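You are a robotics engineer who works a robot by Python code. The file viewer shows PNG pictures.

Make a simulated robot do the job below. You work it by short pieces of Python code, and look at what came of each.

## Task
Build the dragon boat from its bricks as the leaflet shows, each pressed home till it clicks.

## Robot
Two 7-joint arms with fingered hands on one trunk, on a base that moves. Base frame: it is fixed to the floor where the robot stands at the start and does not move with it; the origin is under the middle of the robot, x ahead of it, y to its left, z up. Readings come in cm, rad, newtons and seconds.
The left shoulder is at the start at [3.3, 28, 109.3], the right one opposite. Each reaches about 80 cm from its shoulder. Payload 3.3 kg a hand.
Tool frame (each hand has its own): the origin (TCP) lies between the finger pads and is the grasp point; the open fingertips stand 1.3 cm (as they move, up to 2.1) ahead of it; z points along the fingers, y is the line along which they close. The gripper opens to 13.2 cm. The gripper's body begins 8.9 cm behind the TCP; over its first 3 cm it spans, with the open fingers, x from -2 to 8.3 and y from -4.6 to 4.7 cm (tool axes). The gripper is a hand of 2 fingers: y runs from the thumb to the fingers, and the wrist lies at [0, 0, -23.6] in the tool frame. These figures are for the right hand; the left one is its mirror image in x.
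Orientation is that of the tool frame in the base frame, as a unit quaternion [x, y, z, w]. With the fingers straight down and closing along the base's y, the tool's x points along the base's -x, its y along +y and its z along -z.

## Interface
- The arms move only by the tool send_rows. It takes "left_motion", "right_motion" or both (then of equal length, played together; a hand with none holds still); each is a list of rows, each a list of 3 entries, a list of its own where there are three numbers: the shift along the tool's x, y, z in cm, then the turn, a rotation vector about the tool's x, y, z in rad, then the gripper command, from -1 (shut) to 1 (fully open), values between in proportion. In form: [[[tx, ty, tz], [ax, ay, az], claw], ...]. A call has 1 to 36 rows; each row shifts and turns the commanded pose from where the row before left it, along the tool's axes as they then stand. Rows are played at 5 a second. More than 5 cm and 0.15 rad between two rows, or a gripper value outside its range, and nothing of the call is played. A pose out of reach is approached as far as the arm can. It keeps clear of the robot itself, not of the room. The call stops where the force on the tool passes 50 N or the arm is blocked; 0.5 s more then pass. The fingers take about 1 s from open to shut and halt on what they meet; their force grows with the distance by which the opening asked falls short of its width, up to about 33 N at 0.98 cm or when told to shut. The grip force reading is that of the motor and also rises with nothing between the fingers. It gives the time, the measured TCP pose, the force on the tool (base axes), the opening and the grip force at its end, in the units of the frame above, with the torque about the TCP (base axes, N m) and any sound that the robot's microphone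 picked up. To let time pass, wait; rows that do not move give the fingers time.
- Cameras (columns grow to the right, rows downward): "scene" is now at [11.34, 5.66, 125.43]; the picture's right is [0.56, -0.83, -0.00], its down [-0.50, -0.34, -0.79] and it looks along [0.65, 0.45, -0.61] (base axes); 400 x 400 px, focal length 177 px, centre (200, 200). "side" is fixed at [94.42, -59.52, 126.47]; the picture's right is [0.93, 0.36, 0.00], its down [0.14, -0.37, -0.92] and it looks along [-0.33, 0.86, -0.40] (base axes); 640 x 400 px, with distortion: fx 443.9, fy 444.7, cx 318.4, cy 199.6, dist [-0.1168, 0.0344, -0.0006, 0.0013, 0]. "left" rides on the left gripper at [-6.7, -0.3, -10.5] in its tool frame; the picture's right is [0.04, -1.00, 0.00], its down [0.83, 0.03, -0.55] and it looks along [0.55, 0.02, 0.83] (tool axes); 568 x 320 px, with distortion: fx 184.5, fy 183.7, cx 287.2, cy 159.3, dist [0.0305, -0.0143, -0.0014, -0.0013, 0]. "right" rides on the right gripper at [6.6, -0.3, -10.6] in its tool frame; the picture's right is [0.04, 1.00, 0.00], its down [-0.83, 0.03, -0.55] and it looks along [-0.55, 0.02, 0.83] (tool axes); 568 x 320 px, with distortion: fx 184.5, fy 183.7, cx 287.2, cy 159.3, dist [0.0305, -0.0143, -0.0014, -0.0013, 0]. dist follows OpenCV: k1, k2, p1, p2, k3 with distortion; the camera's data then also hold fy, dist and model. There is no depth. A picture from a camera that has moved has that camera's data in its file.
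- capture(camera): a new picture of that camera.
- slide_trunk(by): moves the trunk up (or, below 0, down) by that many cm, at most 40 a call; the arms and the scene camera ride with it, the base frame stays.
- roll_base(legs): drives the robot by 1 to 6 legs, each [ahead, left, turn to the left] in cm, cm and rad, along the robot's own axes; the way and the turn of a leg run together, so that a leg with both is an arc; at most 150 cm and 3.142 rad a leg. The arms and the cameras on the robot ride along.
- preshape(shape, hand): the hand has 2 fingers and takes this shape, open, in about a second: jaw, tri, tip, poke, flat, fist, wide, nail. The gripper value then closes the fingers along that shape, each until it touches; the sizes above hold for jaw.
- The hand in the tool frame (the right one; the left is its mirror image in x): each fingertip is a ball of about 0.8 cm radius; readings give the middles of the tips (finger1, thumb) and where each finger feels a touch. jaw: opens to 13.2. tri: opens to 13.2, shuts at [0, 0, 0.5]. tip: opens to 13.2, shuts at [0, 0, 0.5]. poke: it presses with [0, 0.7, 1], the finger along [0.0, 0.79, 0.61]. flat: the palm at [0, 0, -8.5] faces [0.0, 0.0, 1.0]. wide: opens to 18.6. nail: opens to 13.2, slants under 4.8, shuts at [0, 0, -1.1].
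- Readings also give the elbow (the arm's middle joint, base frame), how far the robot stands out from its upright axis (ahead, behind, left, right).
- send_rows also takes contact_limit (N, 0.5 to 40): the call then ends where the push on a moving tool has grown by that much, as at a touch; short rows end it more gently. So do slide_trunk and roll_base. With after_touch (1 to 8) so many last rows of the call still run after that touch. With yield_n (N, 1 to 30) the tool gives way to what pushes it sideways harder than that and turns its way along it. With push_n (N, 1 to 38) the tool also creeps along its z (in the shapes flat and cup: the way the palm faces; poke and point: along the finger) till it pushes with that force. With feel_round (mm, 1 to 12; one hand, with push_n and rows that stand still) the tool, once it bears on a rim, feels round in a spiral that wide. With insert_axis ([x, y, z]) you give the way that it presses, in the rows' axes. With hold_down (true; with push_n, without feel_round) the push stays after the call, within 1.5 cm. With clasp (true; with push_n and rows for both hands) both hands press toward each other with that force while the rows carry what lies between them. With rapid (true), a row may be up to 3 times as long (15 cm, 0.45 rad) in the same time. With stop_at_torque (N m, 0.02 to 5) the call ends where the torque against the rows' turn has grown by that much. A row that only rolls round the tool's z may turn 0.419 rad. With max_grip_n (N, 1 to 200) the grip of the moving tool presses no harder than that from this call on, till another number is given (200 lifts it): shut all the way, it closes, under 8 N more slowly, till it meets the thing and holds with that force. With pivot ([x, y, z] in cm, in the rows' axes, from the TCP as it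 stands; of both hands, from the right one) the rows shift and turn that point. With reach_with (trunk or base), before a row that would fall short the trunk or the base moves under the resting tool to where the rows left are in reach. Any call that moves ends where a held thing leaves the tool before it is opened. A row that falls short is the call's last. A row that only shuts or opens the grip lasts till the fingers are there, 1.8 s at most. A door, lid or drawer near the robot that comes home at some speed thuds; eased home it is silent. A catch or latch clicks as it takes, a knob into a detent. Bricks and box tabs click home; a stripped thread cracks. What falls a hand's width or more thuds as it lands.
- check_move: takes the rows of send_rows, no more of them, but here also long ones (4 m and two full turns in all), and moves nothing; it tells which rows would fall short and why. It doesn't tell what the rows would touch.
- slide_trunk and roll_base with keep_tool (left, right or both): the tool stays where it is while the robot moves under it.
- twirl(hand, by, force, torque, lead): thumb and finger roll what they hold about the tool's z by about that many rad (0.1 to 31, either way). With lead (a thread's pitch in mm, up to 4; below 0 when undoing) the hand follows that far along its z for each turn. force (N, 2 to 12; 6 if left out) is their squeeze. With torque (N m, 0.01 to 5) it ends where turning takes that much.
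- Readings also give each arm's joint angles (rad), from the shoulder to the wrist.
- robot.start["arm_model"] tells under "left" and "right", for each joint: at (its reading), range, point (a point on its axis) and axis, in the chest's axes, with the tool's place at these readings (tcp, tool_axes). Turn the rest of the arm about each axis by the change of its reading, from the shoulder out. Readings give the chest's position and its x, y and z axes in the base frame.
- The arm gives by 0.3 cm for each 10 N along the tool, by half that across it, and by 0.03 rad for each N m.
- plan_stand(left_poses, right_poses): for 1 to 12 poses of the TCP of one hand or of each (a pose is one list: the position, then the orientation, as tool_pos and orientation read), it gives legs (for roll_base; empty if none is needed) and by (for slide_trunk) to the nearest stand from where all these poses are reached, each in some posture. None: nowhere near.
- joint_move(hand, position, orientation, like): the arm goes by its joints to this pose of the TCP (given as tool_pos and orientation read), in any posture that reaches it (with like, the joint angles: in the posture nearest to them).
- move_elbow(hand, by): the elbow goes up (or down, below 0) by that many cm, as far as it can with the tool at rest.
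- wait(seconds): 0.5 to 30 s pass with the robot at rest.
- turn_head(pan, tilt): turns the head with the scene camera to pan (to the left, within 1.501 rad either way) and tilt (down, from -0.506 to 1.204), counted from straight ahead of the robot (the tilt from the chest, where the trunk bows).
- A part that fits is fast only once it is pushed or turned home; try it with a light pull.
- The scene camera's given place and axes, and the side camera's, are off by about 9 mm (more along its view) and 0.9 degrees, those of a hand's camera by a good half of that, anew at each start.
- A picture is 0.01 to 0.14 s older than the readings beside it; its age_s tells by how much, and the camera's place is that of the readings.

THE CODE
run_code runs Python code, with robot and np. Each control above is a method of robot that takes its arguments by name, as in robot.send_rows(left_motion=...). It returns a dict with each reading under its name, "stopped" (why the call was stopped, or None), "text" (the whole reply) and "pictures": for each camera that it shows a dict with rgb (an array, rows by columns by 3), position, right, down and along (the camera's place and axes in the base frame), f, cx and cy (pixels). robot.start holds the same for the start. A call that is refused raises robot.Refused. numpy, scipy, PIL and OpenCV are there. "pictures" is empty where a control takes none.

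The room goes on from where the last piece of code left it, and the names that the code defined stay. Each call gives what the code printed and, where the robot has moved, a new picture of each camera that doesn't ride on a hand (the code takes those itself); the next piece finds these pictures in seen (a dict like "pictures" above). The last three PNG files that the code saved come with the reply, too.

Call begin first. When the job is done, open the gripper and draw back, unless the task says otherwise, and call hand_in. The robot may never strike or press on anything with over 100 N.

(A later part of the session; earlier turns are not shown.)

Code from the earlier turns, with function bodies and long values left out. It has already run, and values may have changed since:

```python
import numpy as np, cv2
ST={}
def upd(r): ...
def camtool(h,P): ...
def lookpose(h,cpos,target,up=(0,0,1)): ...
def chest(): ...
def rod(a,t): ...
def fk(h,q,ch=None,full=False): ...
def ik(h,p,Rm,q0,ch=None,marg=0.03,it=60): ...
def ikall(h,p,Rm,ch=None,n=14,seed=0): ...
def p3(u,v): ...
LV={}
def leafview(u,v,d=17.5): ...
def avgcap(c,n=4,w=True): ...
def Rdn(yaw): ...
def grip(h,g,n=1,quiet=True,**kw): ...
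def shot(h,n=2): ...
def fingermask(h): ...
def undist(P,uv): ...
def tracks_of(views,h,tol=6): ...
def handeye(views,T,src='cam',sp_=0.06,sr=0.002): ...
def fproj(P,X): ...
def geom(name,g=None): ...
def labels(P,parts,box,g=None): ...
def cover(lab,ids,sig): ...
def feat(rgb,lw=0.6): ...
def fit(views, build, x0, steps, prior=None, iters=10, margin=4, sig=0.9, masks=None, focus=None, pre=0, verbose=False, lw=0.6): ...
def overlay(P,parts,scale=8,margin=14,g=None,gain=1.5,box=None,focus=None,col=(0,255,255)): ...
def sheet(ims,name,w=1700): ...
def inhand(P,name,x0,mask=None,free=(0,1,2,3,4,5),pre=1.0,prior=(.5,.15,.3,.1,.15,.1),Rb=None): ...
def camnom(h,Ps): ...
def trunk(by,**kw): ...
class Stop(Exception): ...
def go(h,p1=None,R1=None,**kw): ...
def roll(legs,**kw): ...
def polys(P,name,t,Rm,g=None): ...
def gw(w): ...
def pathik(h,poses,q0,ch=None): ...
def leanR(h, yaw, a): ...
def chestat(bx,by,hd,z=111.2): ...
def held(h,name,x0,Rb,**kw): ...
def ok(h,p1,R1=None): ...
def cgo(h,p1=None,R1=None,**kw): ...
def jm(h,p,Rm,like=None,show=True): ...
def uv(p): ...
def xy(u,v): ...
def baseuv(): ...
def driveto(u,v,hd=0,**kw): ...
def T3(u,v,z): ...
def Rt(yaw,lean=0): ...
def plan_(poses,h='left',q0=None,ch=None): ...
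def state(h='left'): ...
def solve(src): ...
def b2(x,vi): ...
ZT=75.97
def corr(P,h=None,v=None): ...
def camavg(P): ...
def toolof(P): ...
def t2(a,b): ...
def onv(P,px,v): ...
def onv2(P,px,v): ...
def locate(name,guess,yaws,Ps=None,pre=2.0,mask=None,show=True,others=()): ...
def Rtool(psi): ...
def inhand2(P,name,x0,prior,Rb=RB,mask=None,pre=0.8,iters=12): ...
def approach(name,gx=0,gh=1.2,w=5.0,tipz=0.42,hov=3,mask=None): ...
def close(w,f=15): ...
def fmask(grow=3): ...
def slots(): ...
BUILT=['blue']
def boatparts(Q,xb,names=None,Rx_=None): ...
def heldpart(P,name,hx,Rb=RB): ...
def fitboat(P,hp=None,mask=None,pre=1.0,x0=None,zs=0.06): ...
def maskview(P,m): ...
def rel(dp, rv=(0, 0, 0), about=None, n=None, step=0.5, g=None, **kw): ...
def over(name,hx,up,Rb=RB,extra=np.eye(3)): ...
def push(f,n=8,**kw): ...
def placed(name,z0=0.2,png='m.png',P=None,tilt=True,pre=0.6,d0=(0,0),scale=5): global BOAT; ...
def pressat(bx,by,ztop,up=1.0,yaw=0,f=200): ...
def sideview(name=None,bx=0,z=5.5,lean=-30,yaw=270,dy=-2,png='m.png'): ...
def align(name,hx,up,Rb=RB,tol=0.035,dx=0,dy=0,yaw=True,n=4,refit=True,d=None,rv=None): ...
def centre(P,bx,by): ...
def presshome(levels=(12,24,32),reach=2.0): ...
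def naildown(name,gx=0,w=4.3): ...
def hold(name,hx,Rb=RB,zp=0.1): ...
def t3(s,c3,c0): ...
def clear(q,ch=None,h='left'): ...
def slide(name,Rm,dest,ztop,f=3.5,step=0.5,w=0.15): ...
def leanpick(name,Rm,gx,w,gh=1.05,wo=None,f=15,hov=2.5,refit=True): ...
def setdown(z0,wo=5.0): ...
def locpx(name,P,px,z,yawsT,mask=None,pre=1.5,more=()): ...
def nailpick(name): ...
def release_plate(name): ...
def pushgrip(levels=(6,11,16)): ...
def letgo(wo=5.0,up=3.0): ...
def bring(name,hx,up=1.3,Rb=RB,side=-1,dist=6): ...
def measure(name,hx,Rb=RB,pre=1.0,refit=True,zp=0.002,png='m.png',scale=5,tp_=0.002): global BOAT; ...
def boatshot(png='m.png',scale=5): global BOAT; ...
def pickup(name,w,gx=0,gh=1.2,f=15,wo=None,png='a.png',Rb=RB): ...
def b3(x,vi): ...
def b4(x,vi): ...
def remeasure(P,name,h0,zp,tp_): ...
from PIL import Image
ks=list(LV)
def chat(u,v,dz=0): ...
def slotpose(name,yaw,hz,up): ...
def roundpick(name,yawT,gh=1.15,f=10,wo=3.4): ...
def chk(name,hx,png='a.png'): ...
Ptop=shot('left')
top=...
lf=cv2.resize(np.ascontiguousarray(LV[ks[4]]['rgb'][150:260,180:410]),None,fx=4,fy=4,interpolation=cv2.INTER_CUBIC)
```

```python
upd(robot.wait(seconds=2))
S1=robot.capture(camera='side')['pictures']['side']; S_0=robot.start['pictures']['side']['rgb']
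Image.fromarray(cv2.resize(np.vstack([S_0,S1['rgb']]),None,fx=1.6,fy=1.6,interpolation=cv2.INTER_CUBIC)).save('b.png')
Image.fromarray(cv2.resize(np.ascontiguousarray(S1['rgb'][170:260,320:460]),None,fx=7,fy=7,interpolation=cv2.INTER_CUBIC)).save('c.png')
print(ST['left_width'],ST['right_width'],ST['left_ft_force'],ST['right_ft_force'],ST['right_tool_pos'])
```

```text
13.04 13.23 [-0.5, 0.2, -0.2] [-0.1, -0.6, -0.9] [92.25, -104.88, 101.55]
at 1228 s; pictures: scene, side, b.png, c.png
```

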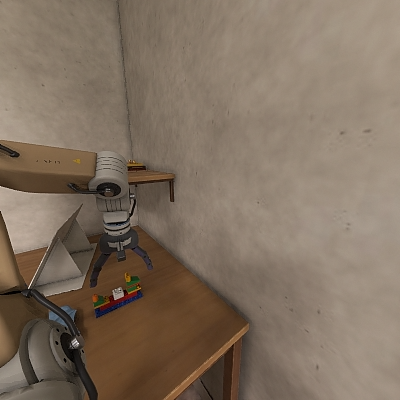

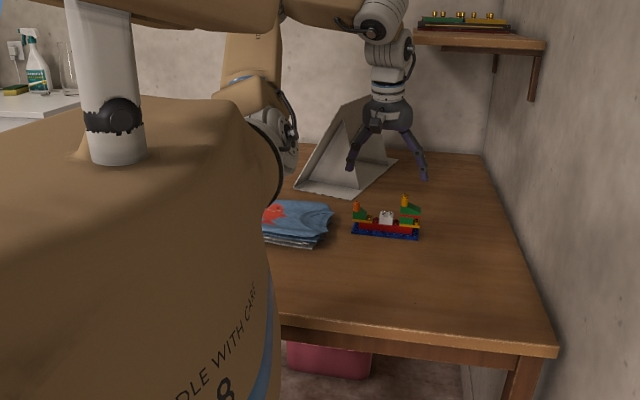

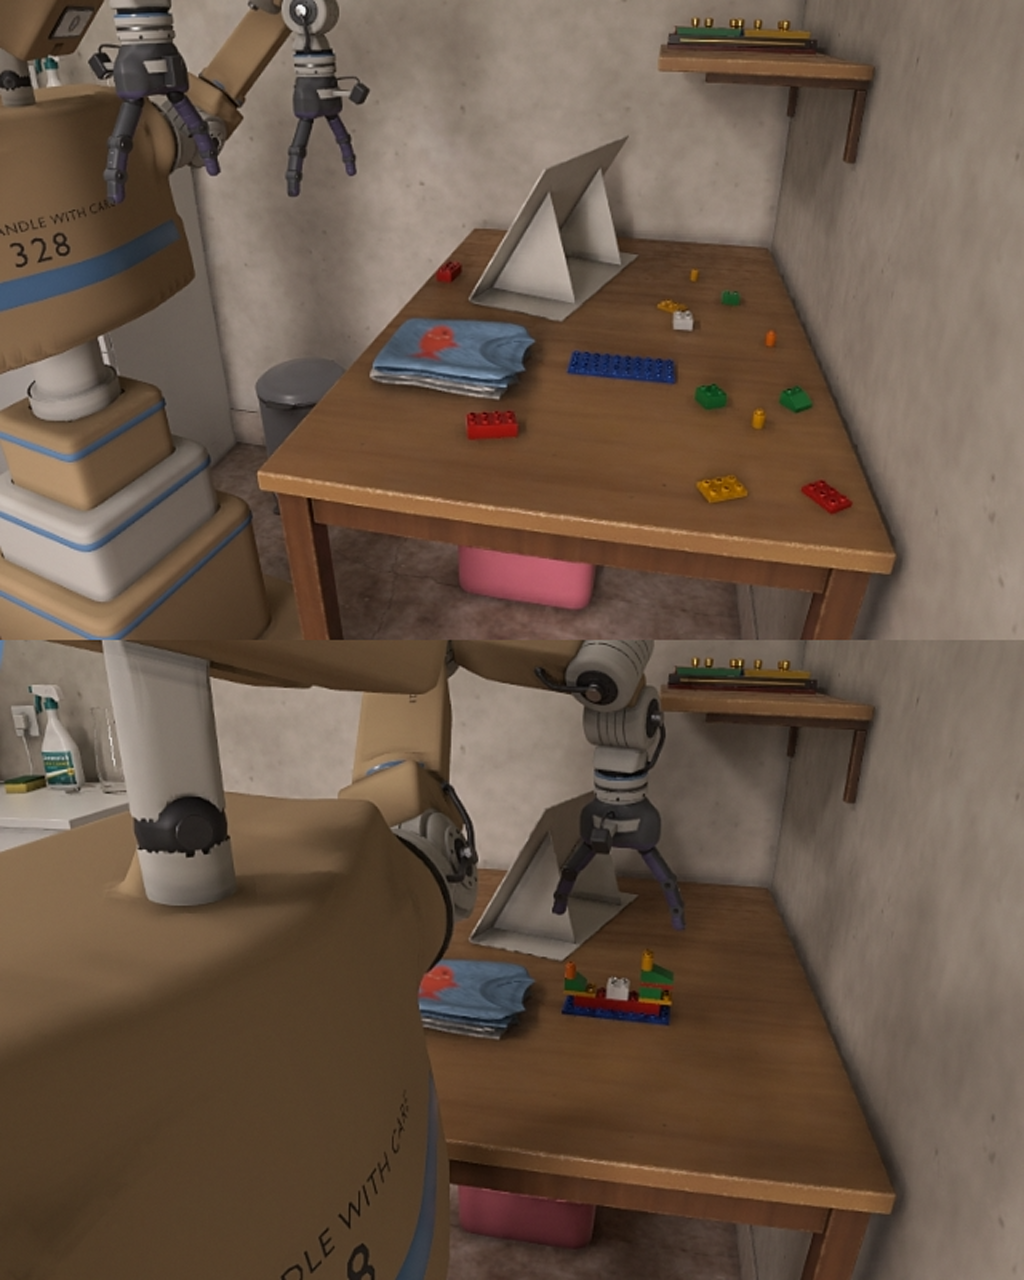

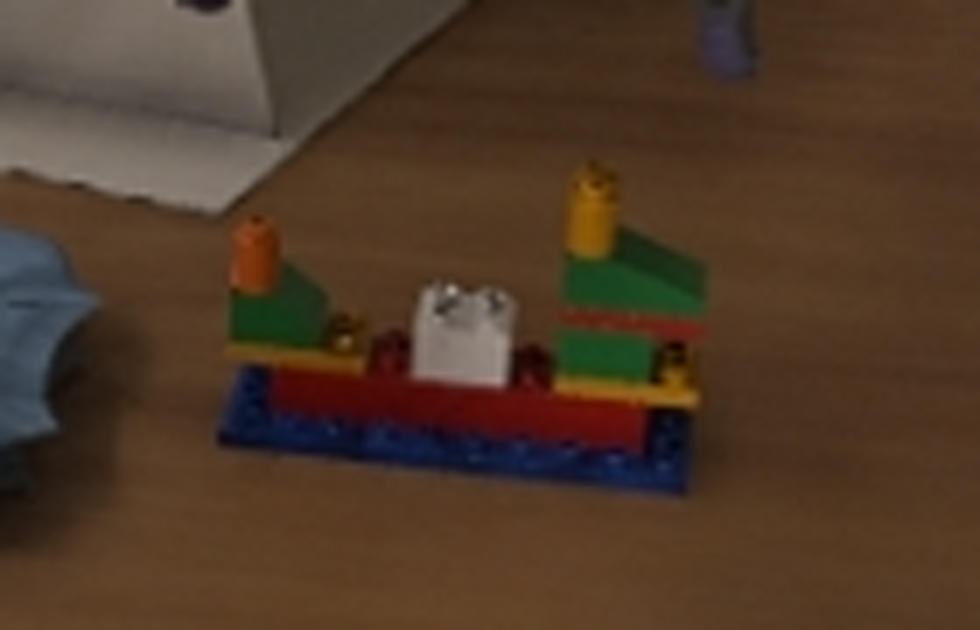

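Request:
hand_in()

```text
Handed in.
```

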